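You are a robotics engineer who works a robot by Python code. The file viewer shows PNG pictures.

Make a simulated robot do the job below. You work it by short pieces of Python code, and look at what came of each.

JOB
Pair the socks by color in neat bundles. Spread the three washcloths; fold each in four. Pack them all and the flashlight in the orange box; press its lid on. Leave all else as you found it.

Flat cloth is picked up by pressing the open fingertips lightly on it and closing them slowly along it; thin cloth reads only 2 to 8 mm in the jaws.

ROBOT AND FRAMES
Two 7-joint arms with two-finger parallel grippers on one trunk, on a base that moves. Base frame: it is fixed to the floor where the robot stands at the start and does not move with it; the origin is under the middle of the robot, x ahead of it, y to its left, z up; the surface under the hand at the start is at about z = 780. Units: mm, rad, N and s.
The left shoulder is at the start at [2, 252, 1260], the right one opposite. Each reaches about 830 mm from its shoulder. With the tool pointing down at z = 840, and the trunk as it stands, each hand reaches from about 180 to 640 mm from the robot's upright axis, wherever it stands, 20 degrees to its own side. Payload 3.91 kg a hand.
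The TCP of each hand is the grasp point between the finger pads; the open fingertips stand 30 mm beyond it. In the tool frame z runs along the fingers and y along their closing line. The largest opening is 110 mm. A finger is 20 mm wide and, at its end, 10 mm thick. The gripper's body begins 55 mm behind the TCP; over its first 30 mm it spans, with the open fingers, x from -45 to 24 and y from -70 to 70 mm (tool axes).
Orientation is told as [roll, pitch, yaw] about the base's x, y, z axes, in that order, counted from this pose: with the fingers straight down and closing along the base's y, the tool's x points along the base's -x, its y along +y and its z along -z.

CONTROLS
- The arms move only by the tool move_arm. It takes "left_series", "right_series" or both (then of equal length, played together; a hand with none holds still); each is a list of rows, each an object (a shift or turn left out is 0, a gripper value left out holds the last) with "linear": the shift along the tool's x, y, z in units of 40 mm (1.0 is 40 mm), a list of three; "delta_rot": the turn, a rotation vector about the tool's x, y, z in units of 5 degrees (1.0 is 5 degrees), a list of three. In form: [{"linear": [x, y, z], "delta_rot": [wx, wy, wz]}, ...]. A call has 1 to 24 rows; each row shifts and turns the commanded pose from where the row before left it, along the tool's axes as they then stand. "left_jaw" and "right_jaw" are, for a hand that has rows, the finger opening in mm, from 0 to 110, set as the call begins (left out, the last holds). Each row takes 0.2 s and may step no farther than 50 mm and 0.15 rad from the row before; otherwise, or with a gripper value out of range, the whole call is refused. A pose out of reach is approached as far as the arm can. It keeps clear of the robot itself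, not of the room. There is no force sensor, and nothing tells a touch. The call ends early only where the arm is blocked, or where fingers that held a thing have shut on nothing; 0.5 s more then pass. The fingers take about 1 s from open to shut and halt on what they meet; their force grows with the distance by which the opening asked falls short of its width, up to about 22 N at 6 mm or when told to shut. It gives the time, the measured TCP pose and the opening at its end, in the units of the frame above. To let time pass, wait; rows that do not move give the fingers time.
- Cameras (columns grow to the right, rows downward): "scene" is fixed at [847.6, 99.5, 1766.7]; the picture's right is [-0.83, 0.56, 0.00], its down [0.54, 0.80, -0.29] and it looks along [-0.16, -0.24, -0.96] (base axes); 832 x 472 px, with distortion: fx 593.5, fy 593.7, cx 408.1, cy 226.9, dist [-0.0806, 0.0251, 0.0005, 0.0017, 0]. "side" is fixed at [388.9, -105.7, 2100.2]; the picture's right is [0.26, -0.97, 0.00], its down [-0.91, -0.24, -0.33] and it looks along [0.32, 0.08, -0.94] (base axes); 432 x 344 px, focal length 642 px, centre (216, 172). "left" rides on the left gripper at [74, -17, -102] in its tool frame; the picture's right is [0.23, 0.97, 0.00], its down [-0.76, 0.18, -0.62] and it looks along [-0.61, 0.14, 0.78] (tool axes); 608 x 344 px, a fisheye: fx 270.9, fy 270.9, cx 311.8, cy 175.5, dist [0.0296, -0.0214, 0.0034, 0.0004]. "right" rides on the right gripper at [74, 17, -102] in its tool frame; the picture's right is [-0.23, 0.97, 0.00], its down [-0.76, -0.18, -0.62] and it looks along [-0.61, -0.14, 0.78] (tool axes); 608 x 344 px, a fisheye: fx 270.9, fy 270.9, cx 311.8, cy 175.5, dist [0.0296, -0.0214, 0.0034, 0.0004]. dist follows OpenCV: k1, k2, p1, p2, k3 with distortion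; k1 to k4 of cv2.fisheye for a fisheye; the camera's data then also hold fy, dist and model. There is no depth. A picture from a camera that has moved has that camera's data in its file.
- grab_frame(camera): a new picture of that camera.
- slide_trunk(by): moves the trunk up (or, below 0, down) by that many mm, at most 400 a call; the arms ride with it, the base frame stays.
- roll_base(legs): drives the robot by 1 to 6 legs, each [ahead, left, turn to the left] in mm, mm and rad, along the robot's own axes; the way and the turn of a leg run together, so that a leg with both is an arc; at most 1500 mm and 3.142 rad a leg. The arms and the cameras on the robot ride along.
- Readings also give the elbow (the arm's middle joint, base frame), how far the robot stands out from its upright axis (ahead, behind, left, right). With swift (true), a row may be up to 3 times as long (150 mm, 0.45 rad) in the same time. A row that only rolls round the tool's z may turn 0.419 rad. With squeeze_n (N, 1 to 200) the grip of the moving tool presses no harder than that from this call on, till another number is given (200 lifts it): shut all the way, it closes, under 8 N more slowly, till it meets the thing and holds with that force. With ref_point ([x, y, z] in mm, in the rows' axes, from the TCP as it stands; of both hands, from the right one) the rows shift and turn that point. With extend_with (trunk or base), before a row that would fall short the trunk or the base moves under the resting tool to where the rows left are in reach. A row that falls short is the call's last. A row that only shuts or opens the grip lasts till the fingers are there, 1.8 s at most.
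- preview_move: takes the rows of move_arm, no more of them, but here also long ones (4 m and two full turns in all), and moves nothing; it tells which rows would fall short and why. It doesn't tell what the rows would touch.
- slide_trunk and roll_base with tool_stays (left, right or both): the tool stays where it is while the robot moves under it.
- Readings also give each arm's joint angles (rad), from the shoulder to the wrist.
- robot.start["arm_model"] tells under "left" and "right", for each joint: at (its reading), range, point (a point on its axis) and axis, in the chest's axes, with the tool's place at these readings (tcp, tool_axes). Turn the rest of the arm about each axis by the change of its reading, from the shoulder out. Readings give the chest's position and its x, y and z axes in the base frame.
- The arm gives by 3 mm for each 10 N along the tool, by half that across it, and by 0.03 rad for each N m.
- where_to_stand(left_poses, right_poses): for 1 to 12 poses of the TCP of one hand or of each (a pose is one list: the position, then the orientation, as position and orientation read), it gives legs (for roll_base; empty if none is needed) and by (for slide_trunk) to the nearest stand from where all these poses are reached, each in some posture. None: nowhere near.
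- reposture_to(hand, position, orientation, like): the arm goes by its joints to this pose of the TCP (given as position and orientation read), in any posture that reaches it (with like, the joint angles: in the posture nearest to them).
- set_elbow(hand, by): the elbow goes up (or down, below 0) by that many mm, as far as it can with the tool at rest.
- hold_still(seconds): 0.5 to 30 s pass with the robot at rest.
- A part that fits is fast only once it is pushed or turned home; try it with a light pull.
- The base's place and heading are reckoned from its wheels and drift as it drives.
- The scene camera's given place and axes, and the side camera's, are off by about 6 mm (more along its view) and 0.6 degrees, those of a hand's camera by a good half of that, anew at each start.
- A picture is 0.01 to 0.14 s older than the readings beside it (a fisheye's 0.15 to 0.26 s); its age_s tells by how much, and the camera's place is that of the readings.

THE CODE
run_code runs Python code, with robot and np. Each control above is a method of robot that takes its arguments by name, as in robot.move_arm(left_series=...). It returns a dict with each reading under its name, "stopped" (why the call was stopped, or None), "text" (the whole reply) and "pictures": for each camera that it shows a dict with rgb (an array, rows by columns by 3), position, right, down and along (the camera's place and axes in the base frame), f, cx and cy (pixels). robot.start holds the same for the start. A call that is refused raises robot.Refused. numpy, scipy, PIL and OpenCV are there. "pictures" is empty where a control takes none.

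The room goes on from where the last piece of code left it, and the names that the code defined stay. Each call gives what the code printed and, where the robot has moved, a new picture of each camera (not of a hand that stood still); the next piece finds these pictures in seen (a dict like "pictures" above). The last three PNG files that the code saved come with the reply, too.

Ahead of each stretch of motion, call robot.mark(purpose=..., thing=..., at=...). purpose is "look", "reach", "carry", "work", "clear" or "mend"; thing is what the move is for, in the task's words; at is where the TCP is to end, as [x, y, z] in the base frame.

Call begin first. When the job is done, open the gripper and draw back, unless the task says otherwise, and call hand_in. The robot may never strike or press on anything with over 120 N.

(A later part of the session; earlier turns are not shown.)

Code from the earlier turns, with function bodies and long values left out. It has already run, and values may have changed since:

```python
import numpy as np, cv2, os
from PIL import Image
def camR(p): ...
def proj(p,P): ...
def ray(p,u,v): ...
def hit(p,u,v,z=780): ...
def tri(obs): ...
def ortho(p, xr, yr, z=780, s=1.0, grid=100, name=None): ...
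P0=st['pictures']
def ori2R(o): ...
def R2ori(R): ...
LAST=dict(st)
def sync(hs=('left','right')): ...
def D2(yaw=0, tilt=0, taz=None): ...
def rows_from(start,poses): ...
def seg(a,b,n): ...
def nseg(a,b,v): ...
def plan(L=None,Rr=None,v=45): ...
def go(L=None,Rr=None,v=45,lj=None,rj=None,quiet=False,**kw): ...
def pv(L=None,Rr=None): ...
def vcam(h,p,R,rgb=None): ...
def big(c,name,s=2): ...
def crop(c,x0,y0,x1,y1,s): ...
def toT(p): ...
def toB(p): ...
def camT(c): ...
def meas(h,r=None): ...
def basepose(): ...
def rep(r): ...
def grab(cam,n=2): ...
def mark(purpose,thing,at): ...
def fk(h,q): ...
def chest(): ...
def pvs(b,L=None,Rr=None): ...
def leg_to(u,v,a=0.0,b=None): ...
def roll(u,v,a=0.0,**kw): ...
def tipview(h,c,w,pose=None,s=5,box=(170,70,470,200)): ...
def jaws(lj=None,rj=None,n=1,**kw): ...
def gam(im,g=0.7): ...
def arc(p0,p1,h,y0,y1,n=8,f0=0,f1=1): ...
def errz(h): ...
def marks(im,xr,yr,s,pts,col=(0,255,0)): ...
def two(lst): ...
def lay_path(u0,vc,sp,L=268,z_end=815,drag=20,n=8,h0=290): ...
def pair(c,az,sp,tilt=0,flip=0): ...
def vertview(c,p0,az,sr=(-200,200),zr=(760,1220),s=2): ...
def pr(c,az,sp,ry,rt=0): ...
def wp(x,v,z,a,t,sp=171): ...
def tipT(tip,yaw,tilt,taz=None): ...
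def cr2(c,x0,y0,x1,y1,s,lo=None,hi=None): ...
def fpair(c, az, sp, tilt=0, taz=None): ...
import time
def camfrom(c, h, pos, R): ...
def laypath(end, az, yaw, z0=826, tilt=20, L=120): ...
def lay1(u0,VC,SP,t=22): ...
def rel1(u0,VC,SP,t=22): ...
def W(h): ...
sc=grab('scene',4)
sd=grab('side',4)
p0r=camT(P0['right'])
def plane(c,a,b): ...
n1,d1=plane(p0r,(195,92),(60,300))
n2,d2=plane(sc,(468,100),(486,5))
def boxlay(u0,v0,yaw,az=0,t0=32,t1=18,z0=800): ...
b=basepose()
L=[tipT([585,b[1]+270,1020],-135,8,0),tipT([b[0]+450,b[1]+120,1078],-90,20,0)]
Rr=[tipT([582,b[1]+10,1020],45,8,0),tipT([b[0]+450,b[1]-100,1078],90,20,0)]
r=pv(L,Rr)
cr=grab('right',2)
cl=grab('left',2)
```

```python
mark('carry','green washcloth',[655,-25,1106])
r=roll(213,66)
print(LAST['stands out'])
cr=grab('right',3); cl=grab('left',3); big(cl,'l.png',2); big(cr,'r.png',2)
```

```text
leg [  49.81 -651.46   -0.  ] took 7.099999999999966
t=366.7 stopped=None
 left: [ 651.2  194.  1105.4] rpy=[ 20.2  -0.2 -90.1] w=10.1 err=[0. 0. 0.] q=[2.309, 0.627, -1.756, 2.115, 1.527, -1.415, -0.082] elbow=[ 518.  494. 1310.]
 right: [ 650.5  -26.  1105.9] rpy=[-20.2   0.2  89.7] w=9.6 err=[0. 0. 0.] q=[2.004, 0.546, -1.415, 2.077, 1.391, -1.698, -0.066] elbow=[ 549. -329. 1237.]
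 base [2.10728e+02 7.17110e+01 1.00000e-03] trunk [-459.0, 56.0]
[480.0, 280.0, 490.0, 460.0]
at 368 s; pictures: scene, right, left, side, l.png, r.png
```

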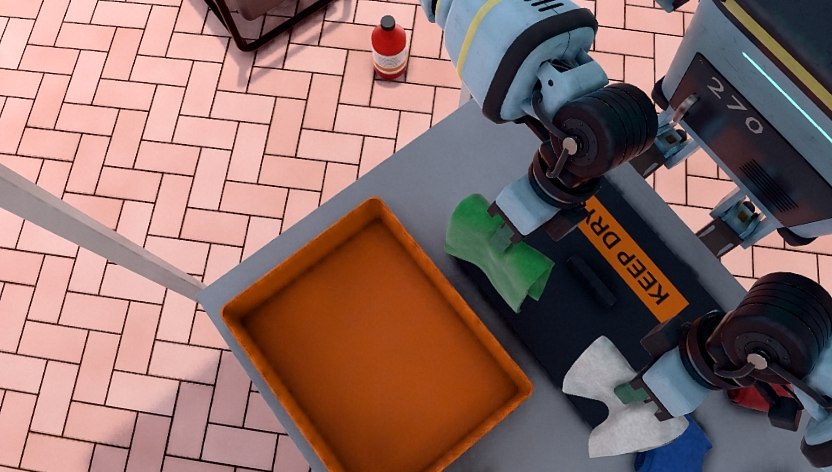

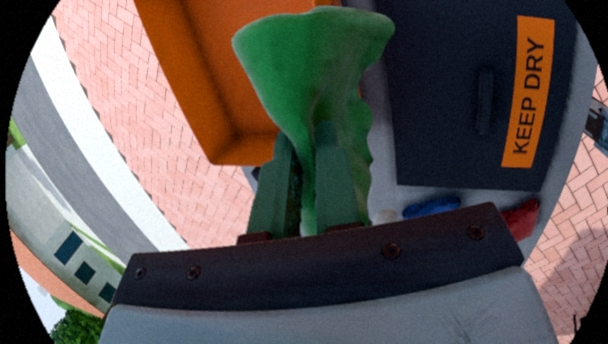

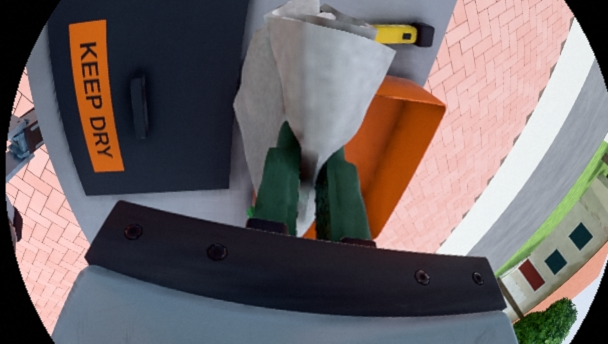

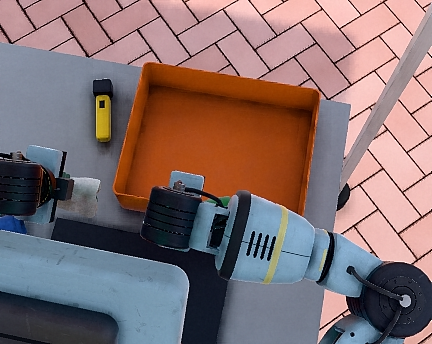

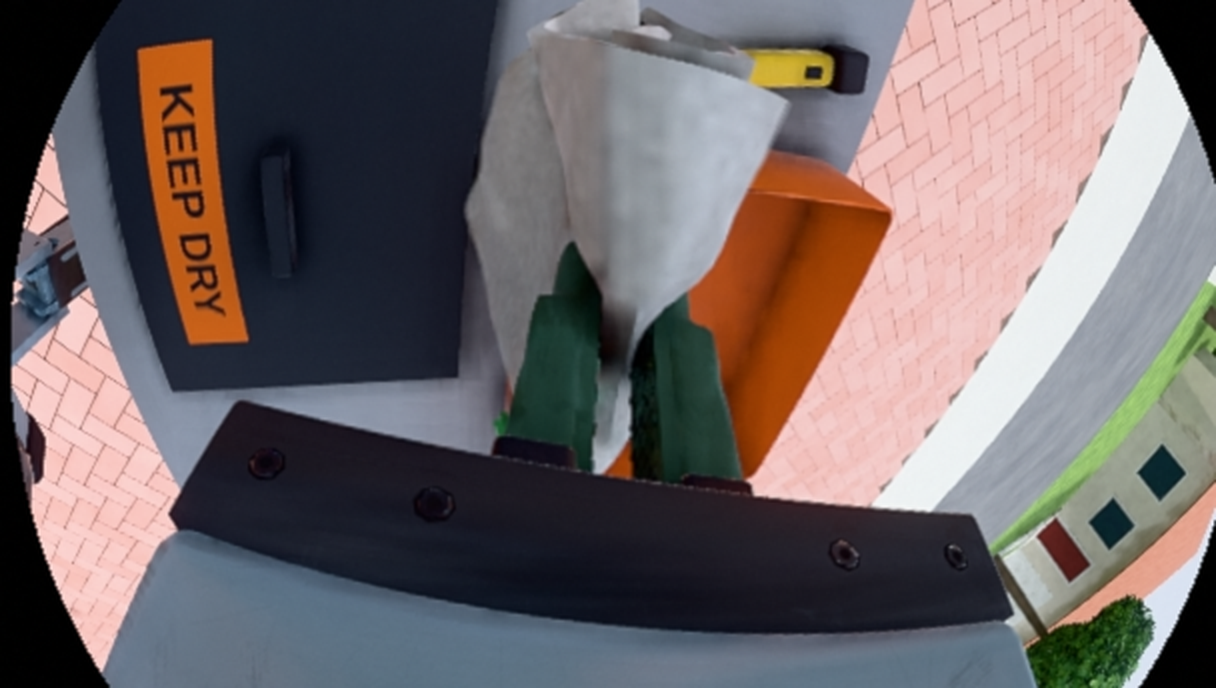

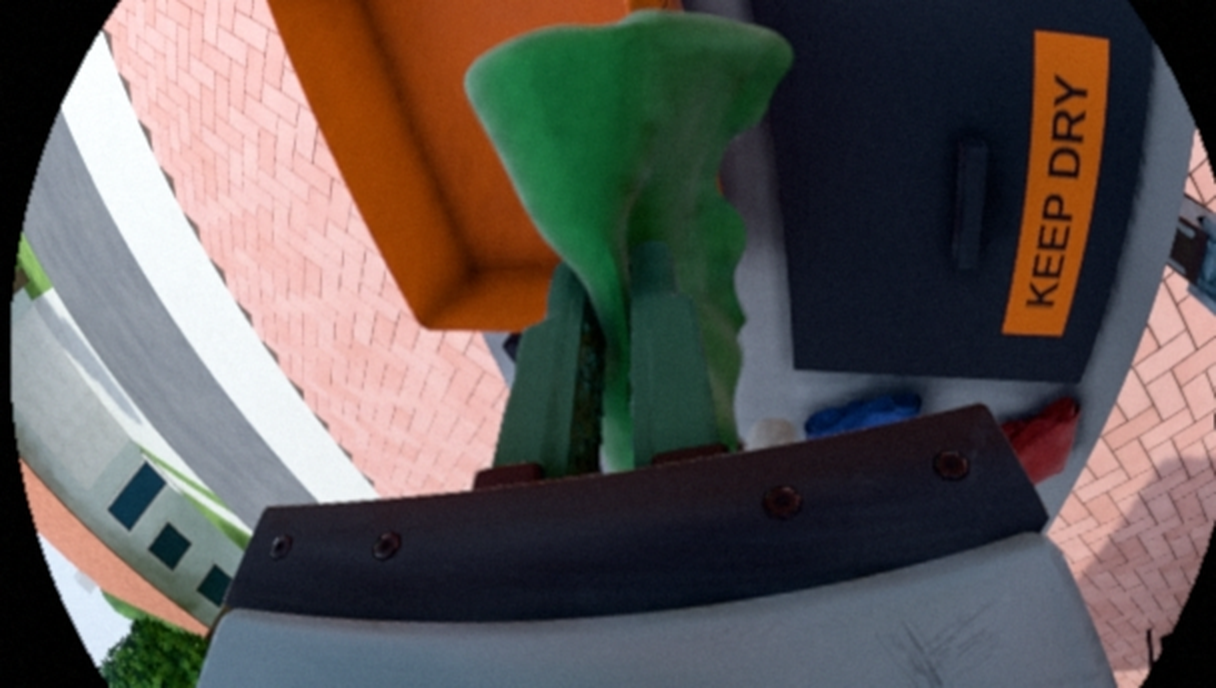

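```python
cl0,cr0=cl,cr
print('far-left rim',tri([(cl,446,106.5),(cr,212,164)]))
print('handle ends',tri([(cl,138,77),(cr,483,134)]),tri([(cl,140,138),(cr,486,70)]))
print('label corners',tri([(cl,69,24),(cr,531,168)]),tri([(cl,106,19.5),(cr,501.5,166)]),tri([(cl,124,171),(cr,517,15)]),tri([(cl,94.5,172),(cr,554.5,19)]))
for z in (795,800,805):
    print(z,'lid L-cam',hit(cl,229,188,z).round(0),hit(cl,86,195.5,z).round(0),'R-cam',hit(cr,397.5,184.5,z).round(0),hit(cr,539,191,z).round(0))
for z in (890,900,910,920):
    print(z,'rim side',[hit(sd,*p,z).round(0)[:2].tolist() for p in [(144.5,61.5),(320.5,89),(303,225),(113,191.5)]],'scene',[hit(sc,*p,z).round(0)[:2].tolist() for p in [(220,311),(375,195),(535,389)]], 'L far-right',hit(cl,376,239,z).round(0)[:2])
print('floor side',[hit(sd,*p,784).round(0)[:2].tolist() for p in [(150,86),(313,110)]],'scene',[hit(sc,*p,784).round(0)[:2].tolist() for p in [(245,323),(379,217),(516,389)]],'R',hit(cr,237,137,784).round(0))
```

```text
far-left rim (array([994.6, 150.6, 895.5]), [5.8, 5.8])
handle ends (array([508.5, 129.5, 817.6]), [2.5, 2.5]) (array([506.6,  27.6, 815.1]), [2.7, 2.7])
label corners (array([394.5, 211.1, 790.9]), [1.3, 1.3]) (array([455.7, 210.4, 790.8]), [1.5, 1.5]) (array([458.6, -50.7, 798.4]), [0.7, 0.7]) (array([396.6, -51.6, 795.1]), [0.5, 0.5])
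795 lid L-cam [ 659. -111.  795.] [ 358. -109.  795.] R-cam [652. 264. 795.] [360. 263. 795.]
800 lid L-cam [ 658. -106.  800.] [ 361. -104.  800.] R-cam [651. 260. 800.] [363. 258. 800.]
805 lid L-cam [ 657. -101.  805.] [ 364. -100.  805.] R-cam [650. 255. 805.] [366. 254. 805.]
890 rim side [[1008.0, 155.0], [1019.0, -221.0], [722.0, -231.0], [715.0, 148.0]] scene [[997.0, -223.0], [704.0, -230.0], [696.0, 147.0]] L far-right [1023. -241.]
900 rim side [[1003.0, 153.0], [1014.0, -220.0], [720.0, -230.0], [712.0, 146.0]] scene [[996.0, -219.0], [706.0, -227.0], [698.0, 146.0]] L far-right [1009. -224.]
910 rim side [[998.0, 151.0], [1009.0, -219.0], [717.0, -229.0], [709.0, 143.0]] scene [[994.0, -216.0], [707.0, -223.0], [699.0, 145.0]] L far-right [ 995. -207.]
920 rim side [[993.0, 148.0], [1003.0, -218.0], [714.0, -228.0], [706.0, 141.0]] scene [[992.0, -213.0], [709.0, -220.0], [701.0, 143.0]] L far-right [ 982. -191.]
floor side [[1005.0, 153.0], [1020.0, -220.0]] scene [[992.0, -213.0], [704.0, -227.0], [701.0, 140.0]] R [1000.  156.  784.]
at 368 s; pictures: none, as the robot has not moved
```

```python
def boxlay(u0,v0,yaw,az=0,t0=32,t1=18,z0=800,zin=1062):
    d=np.array([np.cos(np.radians(az)),np.sin(np.radians(az)),0]); e=np.array([u0,v0,0.])
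    P=[(85,zin-z0,t0-4),(108,175,t0),(110,122,t0),(92,97,t0-2),(67,72,t0-4),(42,47,(t0+t1)/2),(18,23,t1+3),(0,0,t1)]
    return [tipT(e+d*a+[0,0,z0+h],yaw,t,az) for a,h,t in P]
for u0,v0,t0,t1 in ((845,55,34,22),(838,55,34,22),(838,55,38,22),(830,58,34,20)):
    print(u0,v0,t0,t1); 
    pv([tipT([790,110,1075],-90,24,0)]+boxlay(u0,v0,-90,0,t0,t1,z0=803),[tipT([790,-90,1075],90,24,0)]+boxlay(846,-125,90,0,30,22,z0=801))
```

```text
845 55 34 22
left hand would fall short: row 4 (row 4: the arm would meet the robot's body; short by 27.0 mm and 0.0 rad; another posture of the arm reaches the last pose; with extend_with the robot looks for a place from which the rows are in reach)
838 55 34 22
every row is in reach
838 55 38 22
every row is in reach
830 58 34 20
every row is in reach
at 368 s; pictures: scene, side
```

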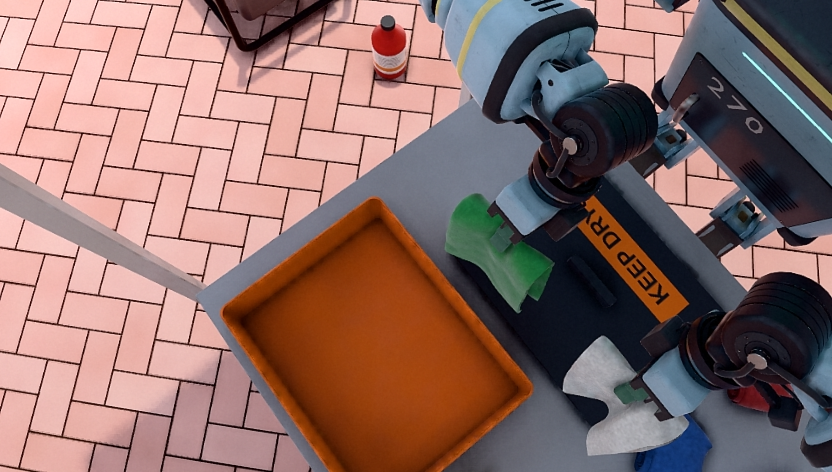

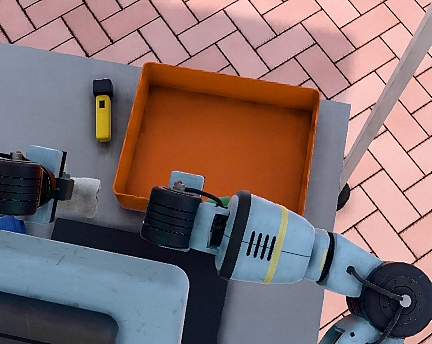

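```python
L=[tipT([790,110,1075],-90,24,0)]+boxlay(837,55,-90,0,35,22,z0=803); Rr=[tipT([790,-90,1075],90,24,0)]+boxlay(846,-125,90,0,31,22,z0=801)
mark('carry','white washcloth',L[-1][0])
r=go(L,Rr,v=[38,38,30,24,22,22,22,22,20])
cr=grab('right',3); cl=grab('left',3); big(cl,'l.png',1.5); big(cr,'r.png',1.5); print(LAST['stands out'])
```

```text
t=373.7 stopped=None
 left: [825.9  54.  832.1] rpy=[ 22.3   0.1 -90.1] w=10.1 err=[ 0.2 -1.   1.3] q=[1.705, -0.063, -1.941, 0.901, 1.241, -0.984, -0.396] elbow=[ 574.  274. 1126.]
 right: [ 834.  -125.7  828.5] rpy=[-22.1   0.   90. ] w=9.6 err=[-0.8 -0.7 -0.3] q=[1.55, 0.504, -1.595, 1.267, 1.007, -1.042, -0.644] elbow=[ 537. -316. 1095.]
 base [2.10716e+02 7.15120e+01 1.00000e-03] trunk [-459.0, 56.0]
[660.0, 280.0, 310.0, 450.0]
at 374 s; pictures: scene, right, left, side, l.png, r.png
```

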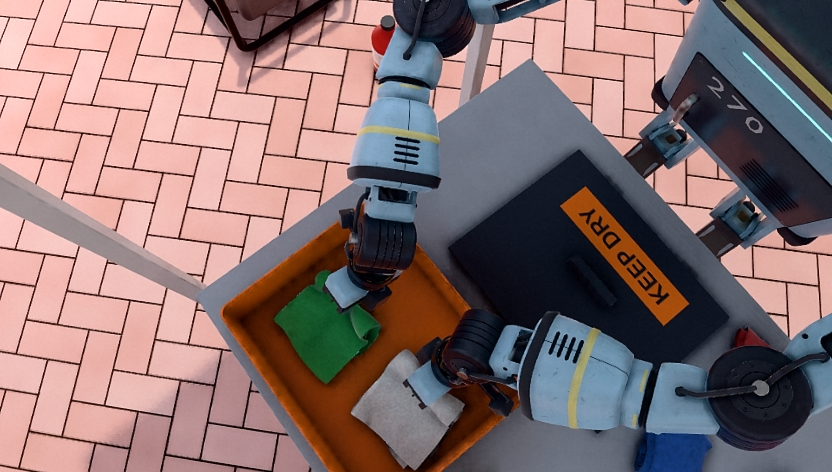

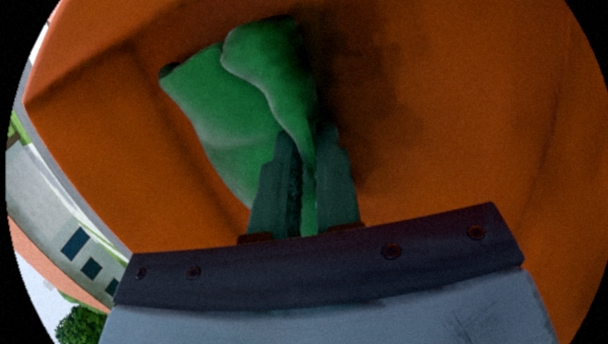

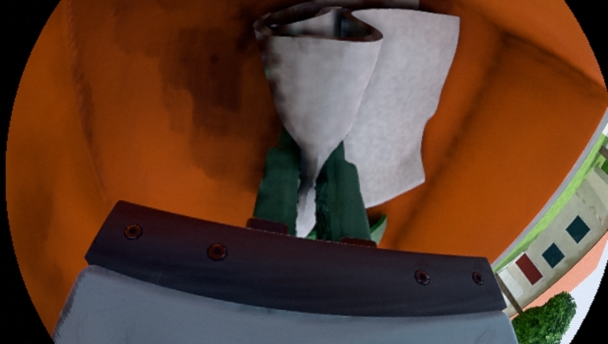

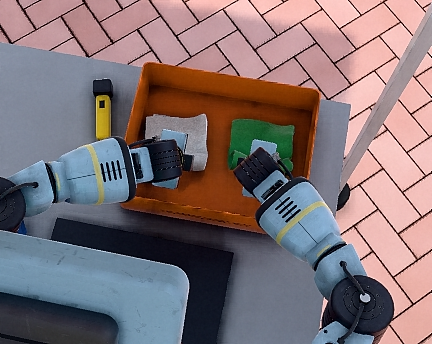

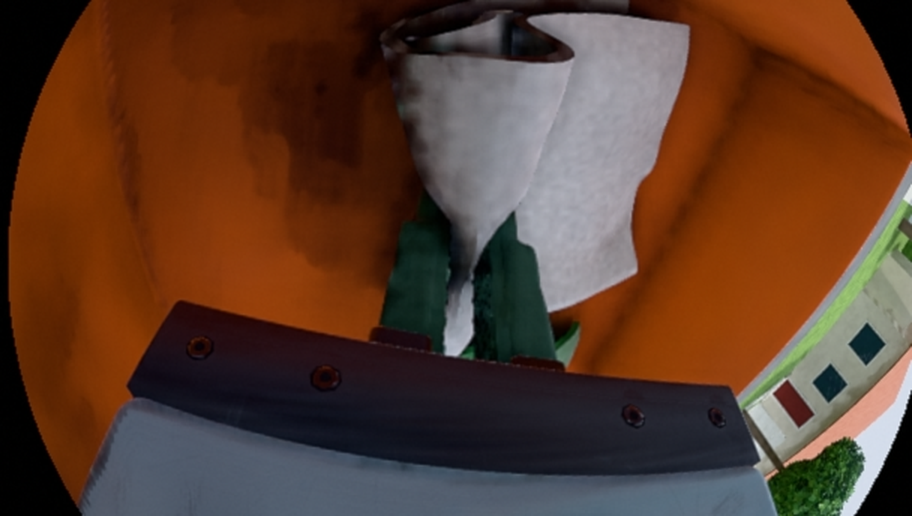

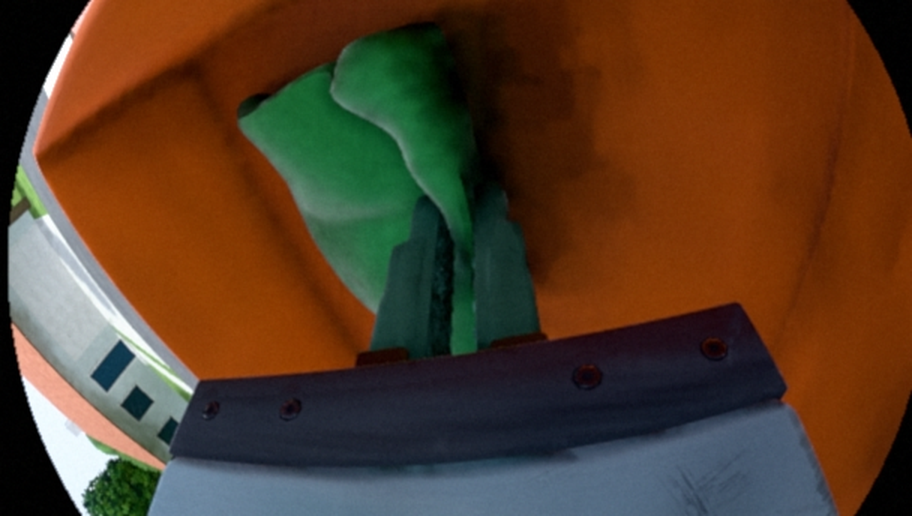

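```python
def tp(u,v,z,yaw,t): return tipT([u,v,z],yaw,t,0)
L=[tp(836,55,804,-90,22),tp(833,55,806,-90,21),tp(828,55,809,-90,18),tp(824,55,814,-90,15),tp(820,56,822,-90,14),tp(815,58,870,-90,14),tp(800,70,935,-90,14)]
Rr=[tp(844,-125,802,90,21),tp(836,-125,804,90,18),tp(824,-125,806,90,13),tp(813,-125,809,90,9),tp(808,-125,818,90,7),tp(806,-124,870,90,7),tp(800,-115,935,90,8)]
r=pv(L,Rr)
if 'every row' in r['text']:
    mark('clear','green washcloth',Rr[-1][0]); go(L,Rr,v=40,lj=44,rj=32)
    cr=grab('right',4); cl=grab('left',4)
    a=gam(ortho(cl,(760,1020),(-60,170),800,3,20),0.8); b=gam(ortho(cr,(760,1020),(-240,-10),798,3,20),0.7)
    Image.fromarray(np.hstack([a,b])).save('o.png')
```

```text
every row is in reach
t=376.6 stopped=None
 left: [792.5  69.2 964.2] rpy=[ 13.9  -0.1 -90.1] w=44.2 err=[-0.2 -0.8  0.1] q=[1.943, 0.096, -1.815, 1.218, 1.466, -1.255, -0.408] elbow=[ 585.  325. 1209.]
 right: [ 795.3 -115.5  965.6] rpy=[-7.9  0.1 90.2] w=31.7 err=[-0.5 -0.5  0.9] q=[1.768, 0.552, -1.508, 1.419, 1.353, -1.457, -0.703] elbow=[ 547. -330. 1165.]
 base [2.10716e+02 7.15120e+01 1.00000e-03] trunk [-459.0, 56.0]
at 377 s; pictures: scene, right, left, side, o.png
```

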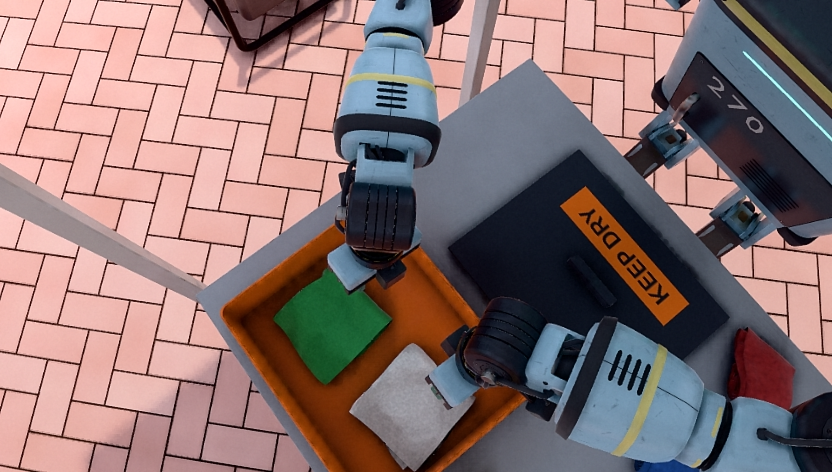

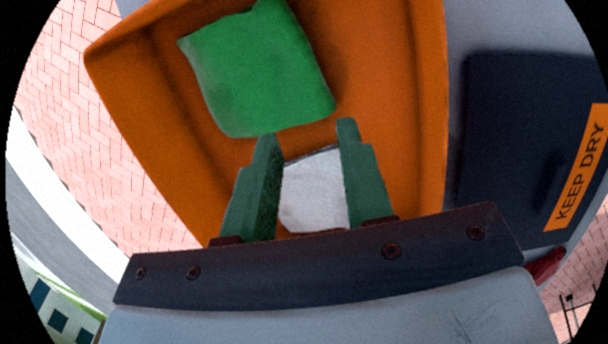

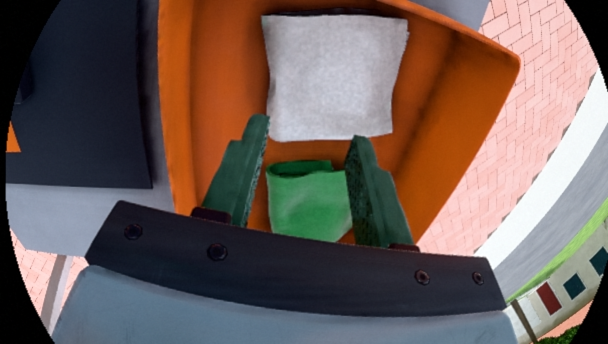

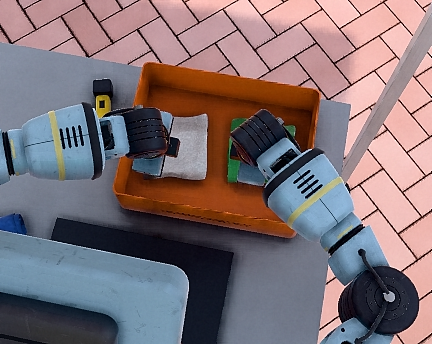

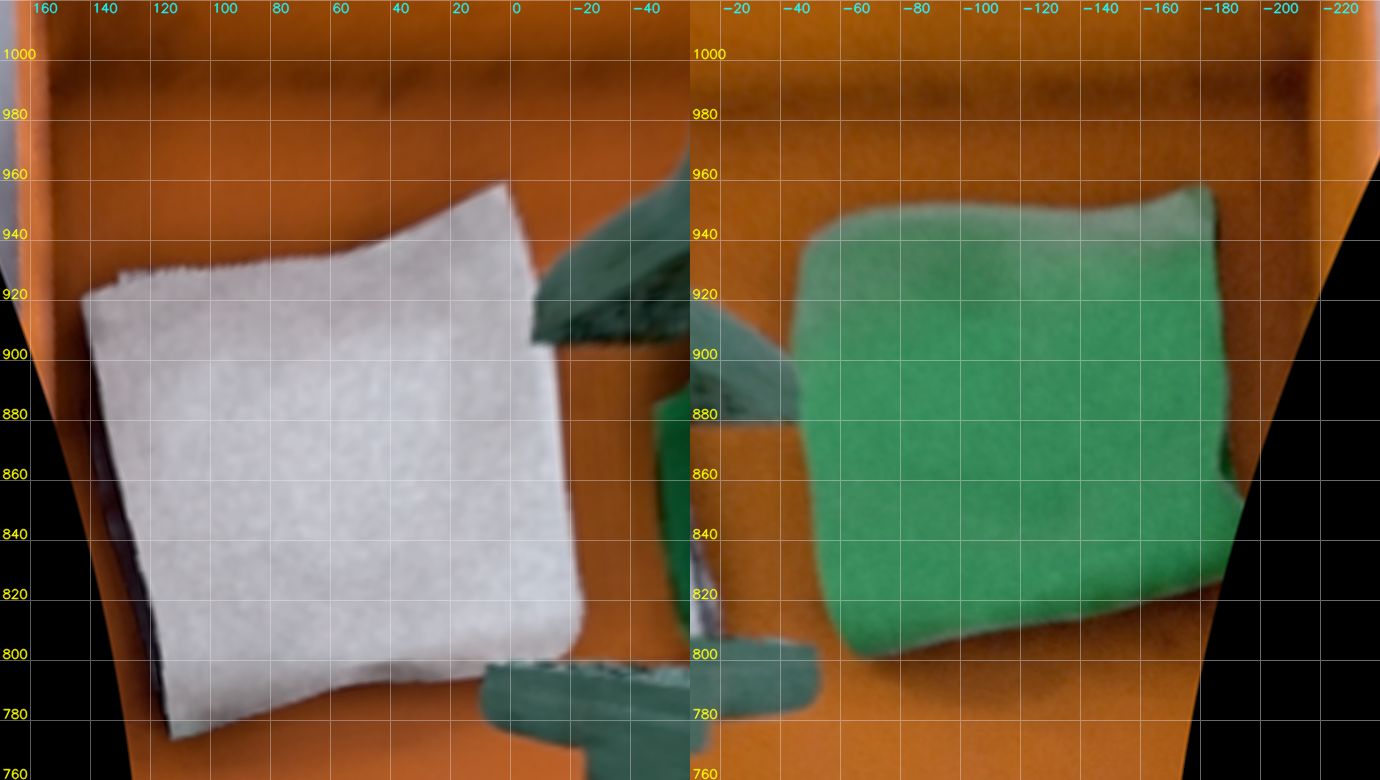

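```python
cr=grab('right',12); cl=grab('left',12); sc=grab('scene',12)
a=gam(cr2(cl,250,140,380,250,7),0.6)[::-1,::-1]
b=gam(cr2(sc,262,262,402,392,6),0.65)
H=max(a.shape[0],b.shape[0]); pad=lambda x:np.pad(x,((0,H-x.shape[0]),(0,0),(0,0)))
Image.fromarray(np.hstack([pad(a),pad(b)])).save('o.png')
a=gam(cr2(cl,250,0,420,150,6),0.7); b=gam(cr2(sc,340,335,480,472,6),0.8)
H=max(a.shape[0],b.shape[0]); Image.fromarray(np.hstack([pad(a),pad(b)])).save('l.png')
```

```text
at 377 s; pictures: o.png, l.png
```

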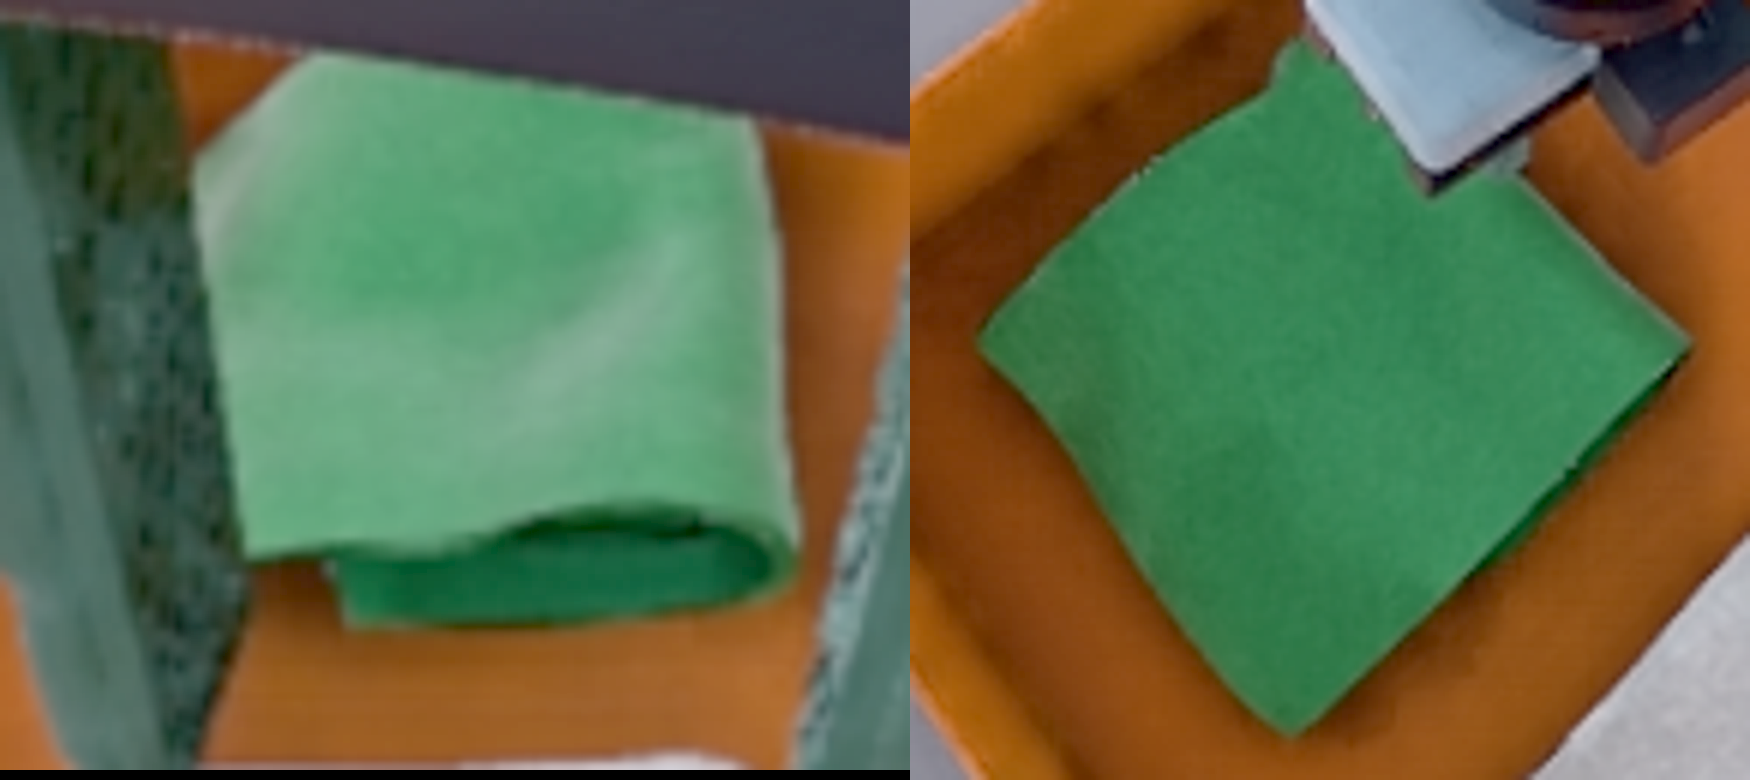

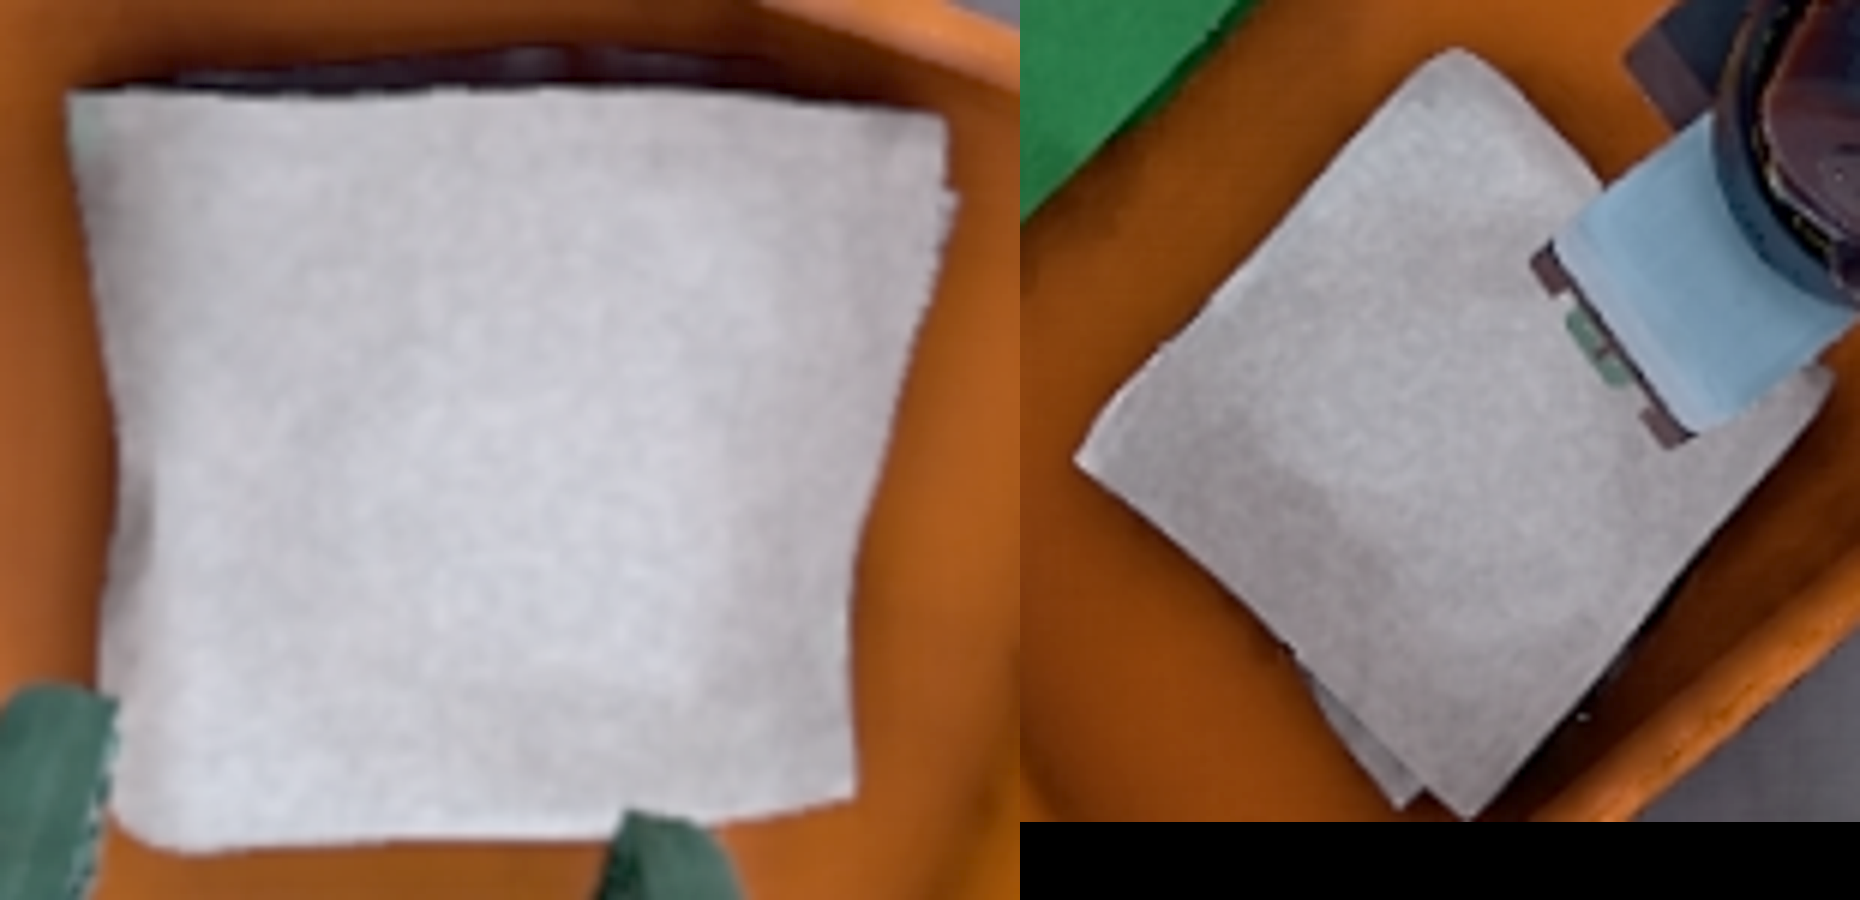

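```python
print('green bottom corner',hit(cl,380-345/7,250-622/7,788).round(0))
print('green top corner',tri([(cl,380-245/7,250-555/7),(sc,262+380/6,262+738/6)]),[hit(cl,380-245/7,250-555/7,z).round(0) for z in (790,798,806)])
print('green fold',[hit(cl,380-797/7,250-565/7,z).round(0) for z in (795,805)])
print('white dark end',hit(cl,250+850/6,85/6,788).round(0),hit(cl,250+620/6,48/6,788).round(0))
a=gam(cr2(cl,250,0,420,40,9),0.35); Image.fromarray(a).save('o.png')
```

```text
green bottom corner [893. -59. 788.]
green top corner (array([928.3, -59.5, 795. ]), [16.0, 16.0]) [array([919., -73., 790.]), array([914., -67., 798.]), array([909., -60., 806.])]
green fold [array([806., -70., 795.]), array([804., -62., 805.])]
white dark end [908. 143. 788.] [864. 137. 788.]
at 377 s; pictures: o.png
```

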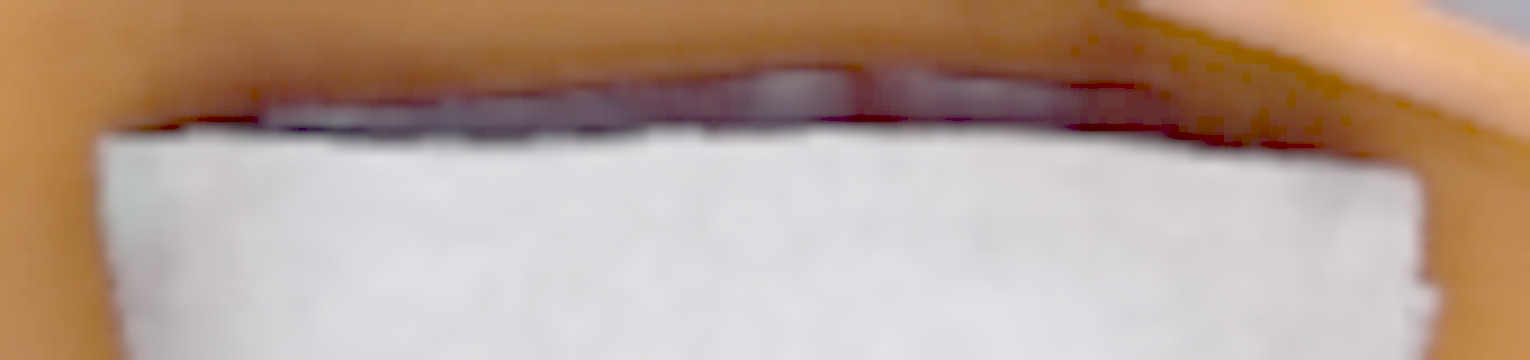

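```python
TR=np.array([832,-122,789.5])
Rr=[tipT(TR+[-6,0,75],98,7,10),tipT(TR+[0,0,40],100,7,10),tipT(TR+[0,0,16],100,7,10),tipT(TR,100,7,10)]
L=[(np.array([730,200,965.]),D2(-65,8,0)),(np.array([640,350,935.]),D2(-35,3,0)),(np.array([570,460,900.]),D2(-10)),(np.array([543,500,885.]),D2(0))]
r=pv(L,Rr)
if 'every row' in r['text']:
    mark('mend','green washcloth',Rr[-1][0]); go(L,Rr,v=[42,42,36,16],lj=50,rj=54)
    cr=grab('right',3); cl=grab('left',4); big(cr,'r.png',1.5); ortho(cl,(440,680),(240,680),798,3,20,'o.png')
```

```text
every row is in reach
t=380.4 stopped=None
 left: [542.6 499.9 886.4] rpy=[ 0.1  0.1 -0.1] w=50.2 err=[-0.4 -0.1  1.4] q=[1.866, 1.506, -1.955, 2.129, 1.333, -1.22, 0.667] elbow=[ 301.  653. 1190.]
 right: [ 827.6 -122.9  819.9] rpy=[ -7.    0.  100.2] w=53.8 err=[-0.8 -0.3  0.6] q=[1.564, 0.391, -1.564, 1.009, 1.307, -1.19, -1.086] elbow=[ 552. -280. 1096.]
 base [2.10716e+02 7.15120e+01 1.00000e-03] trunk [-459.0, 56.0]
at 380 s; pictures: scene, right, left, side, r.png, o.png
```

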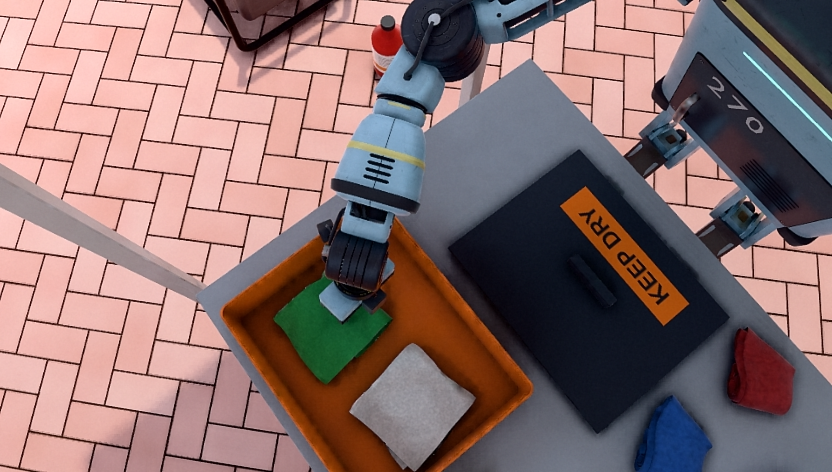

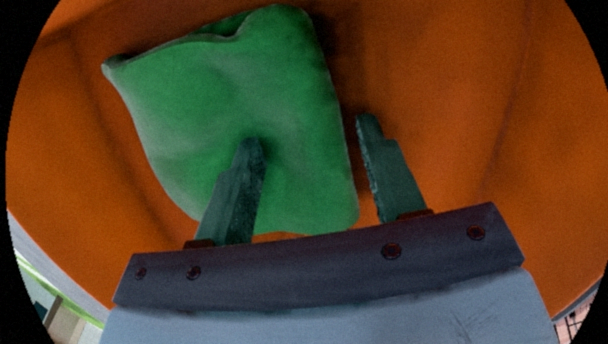

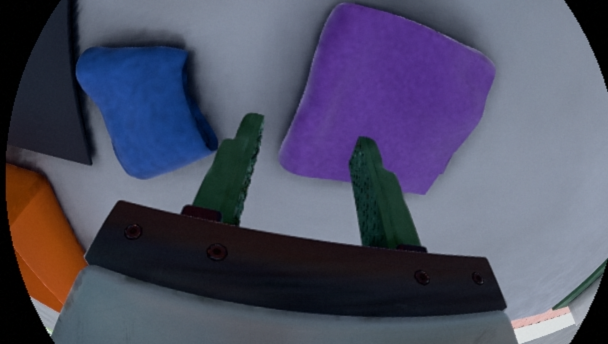

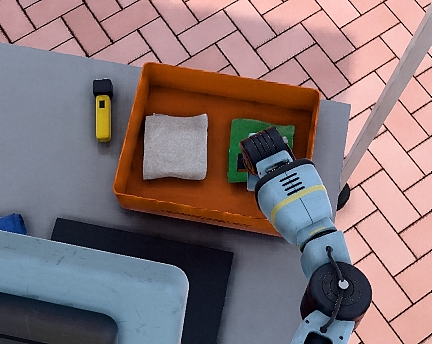

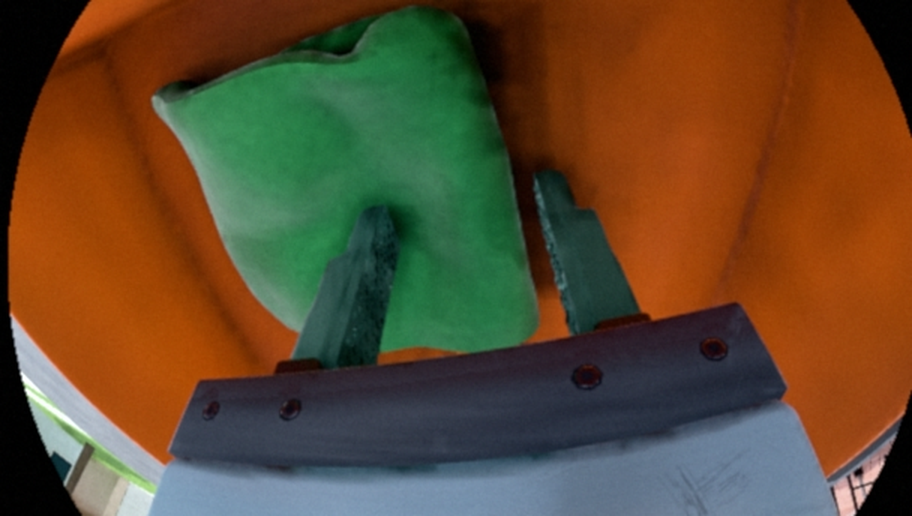

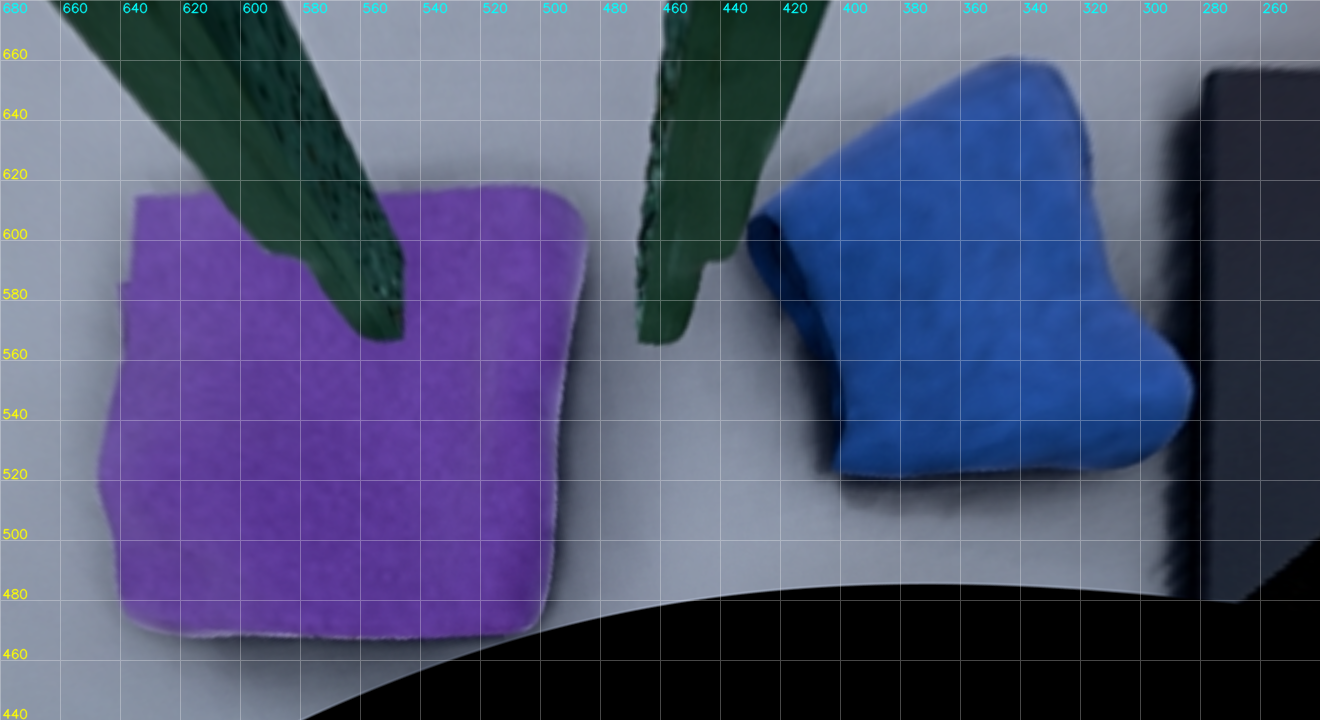

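```python
TL=np.array([539.5,516,787.2])
mark('reach','purple washcloth',TL+[0,0,30])
go([tipT(TL+[0,-2,40],4,7,94),tipT(TL+[0,0,14],4,7,94),tipT(TL,4,7,94)],[tipT(TR,100,7,10),tipT(TR,100,7,10),tipT(TR+[0,0,-0.7],100,7,10)],v=[30,26,14],lj=54)
c_a=grab('left',2)
mark('carry','purple washcloth',TL+[0,0,30]); jaws(0,0)
cr=grab('right',3); cl=grab('left',3)
Image.fromarray(np.hstack([cr2(c_a,170,0,450,240,2),cr2(cl,170,0,450,240,2),cr2(cr,130,0,410,240,2)])).save('o.png')
```

```text
t=381.8 stopped=None
 left: [540.3 512.3 819.7] rpy=[7.3 0.  3.7] w=54.2 err=[ 0.5 -0.1  2.7] q=[1.791, 1.382, -2.101, 2.04, 1.127, -1.115, 0.876] elbow=[ 337.  645. 1178.]
 right: [ 827.5 -123.1  819.6] rpy=[ -7.1   0.  100.2] w=53.8 err=[-0.9 -0.5  1. ] q=[1.564, 0.391, -1.566, 1.009, 1.306, -1.19, -1.084] elbow=[ 552. -280. 1096.]
 base [2.10716e+02 7.15120e+01 1.00000e-03] trunk [-459.0, 56.0]
t=383.4 stopped=None
 left: [540.  512.5 821.1] rpy=[ 7.8 -0.2  3.7] w=15.1 err=[0.2 0.1 4.1] q=[1.789, 1.382, -2.096, 2.046, 1.119, -1.124, 0.883] elbow=[ 337.  645. 1178.]
 right: [ 826.9 -123.   820. ] rpy=[ -7.1  -0.2 100. ] w=10.3 err=[-1.5 -0.4  1.4] q=[1.562, 0.393, -1.56, 1.011, 1.306, -1.19, -1.082] elbow=[ 551. -281. 1096.]
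 base [2.10716e+02 7.15120e+01 1.00000e-03] trunk [-459.0, 56.0]
at 383 s; pictures: scene, right, left, side, o.png
```

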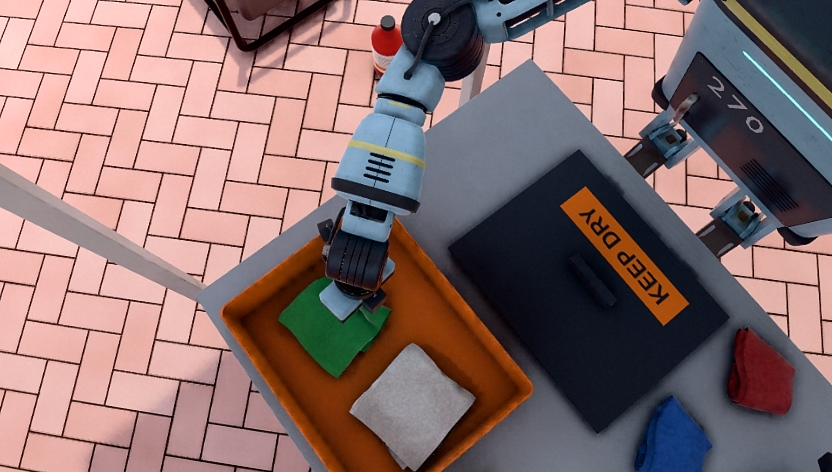

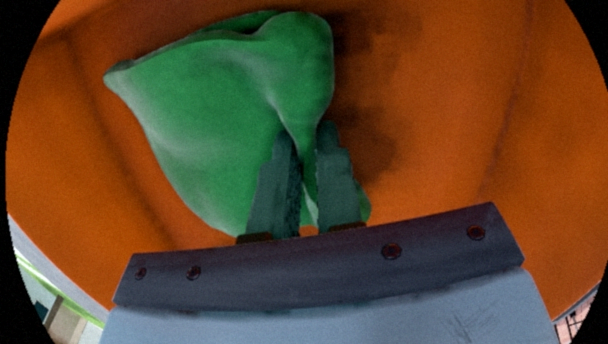

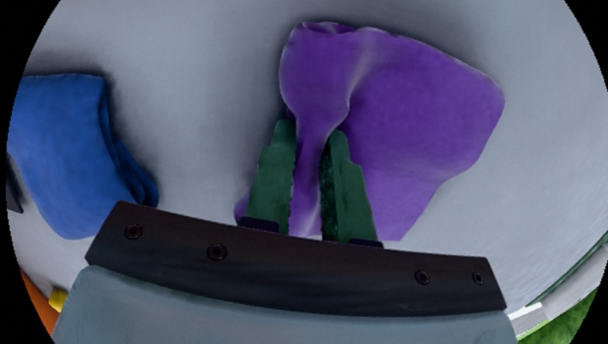

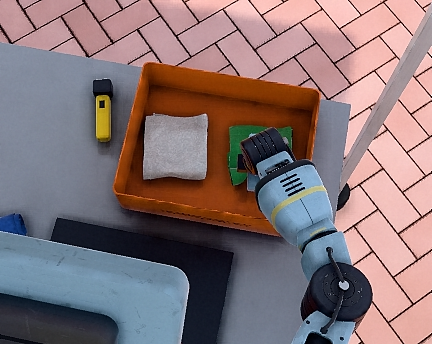

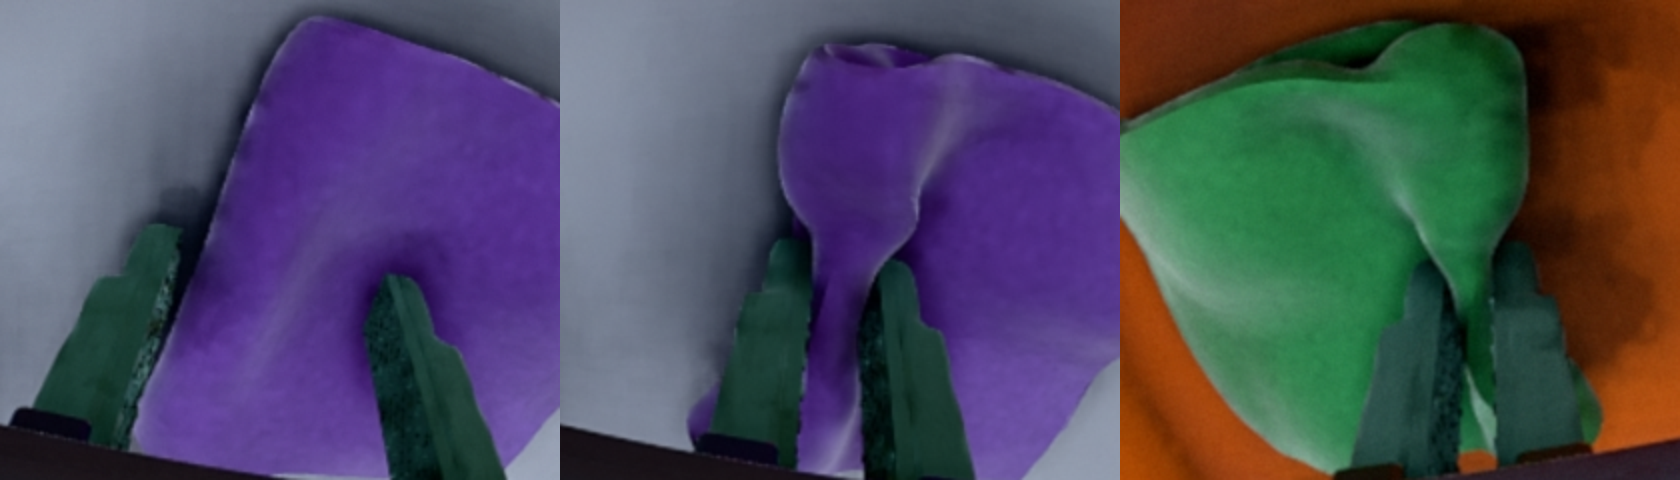

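```python
L=[tipT(TL+[0,6,40],4,6,94),tipT(TL+[0,22,90],3,3,94),tipT(TL+[5,20,135],2,0),tipT(TL+[15,5,178],-4,0),tipT(TL+[40,-30,225],-30,4,0),tipT(TL+[70,-90,270],-60,10,0),tipT([640,350,1080],-88,18,0)]
Rr=[tipT(TR+[6,0,40],100,7,10),tipT(TR+[20,2,90],99,8,5),tipT(TR+[20,2,135],98,9,0),tipT(TR+[12,4,185],90,9,0),tipT([840,-116,985],30,9,0),tipT([845,-118,985],-30,12,0),tipT([875,-122,982],-88,18,0)]
r=pv(L+[L[-1]]*7,Rr+boxlay(846,-125,-90,0,31,22,z0=801)[1:])
if 'every row' in r['text']:
    mark('mend','green washcloth',Rr[-1][0]); go(L,Rr,v=24); time.sleep(0.6)
    cr=grab('right',3); cl=grab('left',3); big(cr,'r.png',1.5); big(cl,'l.png',1.5)
```

```text
every row is in reach
t=391.5 stopped=None
 left: [ 630.6  349.  1109.2] rpy=[ 17.9  -0.4 -88.2] w=12.0 err=[-0.1 -1.   0.7] q=[2.157, 1.129, -1.546, 2.243, 1.527, -1.564, -0.424] elbow=[ 416.  611. 1244.]
 right: [ 864.5 -121.6 1010.5] rpy=[ 18.1  -0.5 -88.2] w=9.6 err=[-1.3  0.4 -0. ] q=[1.735, 0.464, -1.292, 1.234, 1.147, -1.47, 2.265] elbow=[ 559. -304. 1156.]
 base [2.10716e+02 7.15120e+01 1.00000e-03] trunk [-458.0, 56.0]
at 392 s; pictures: scene, right, left, side, r.png, l.png
```

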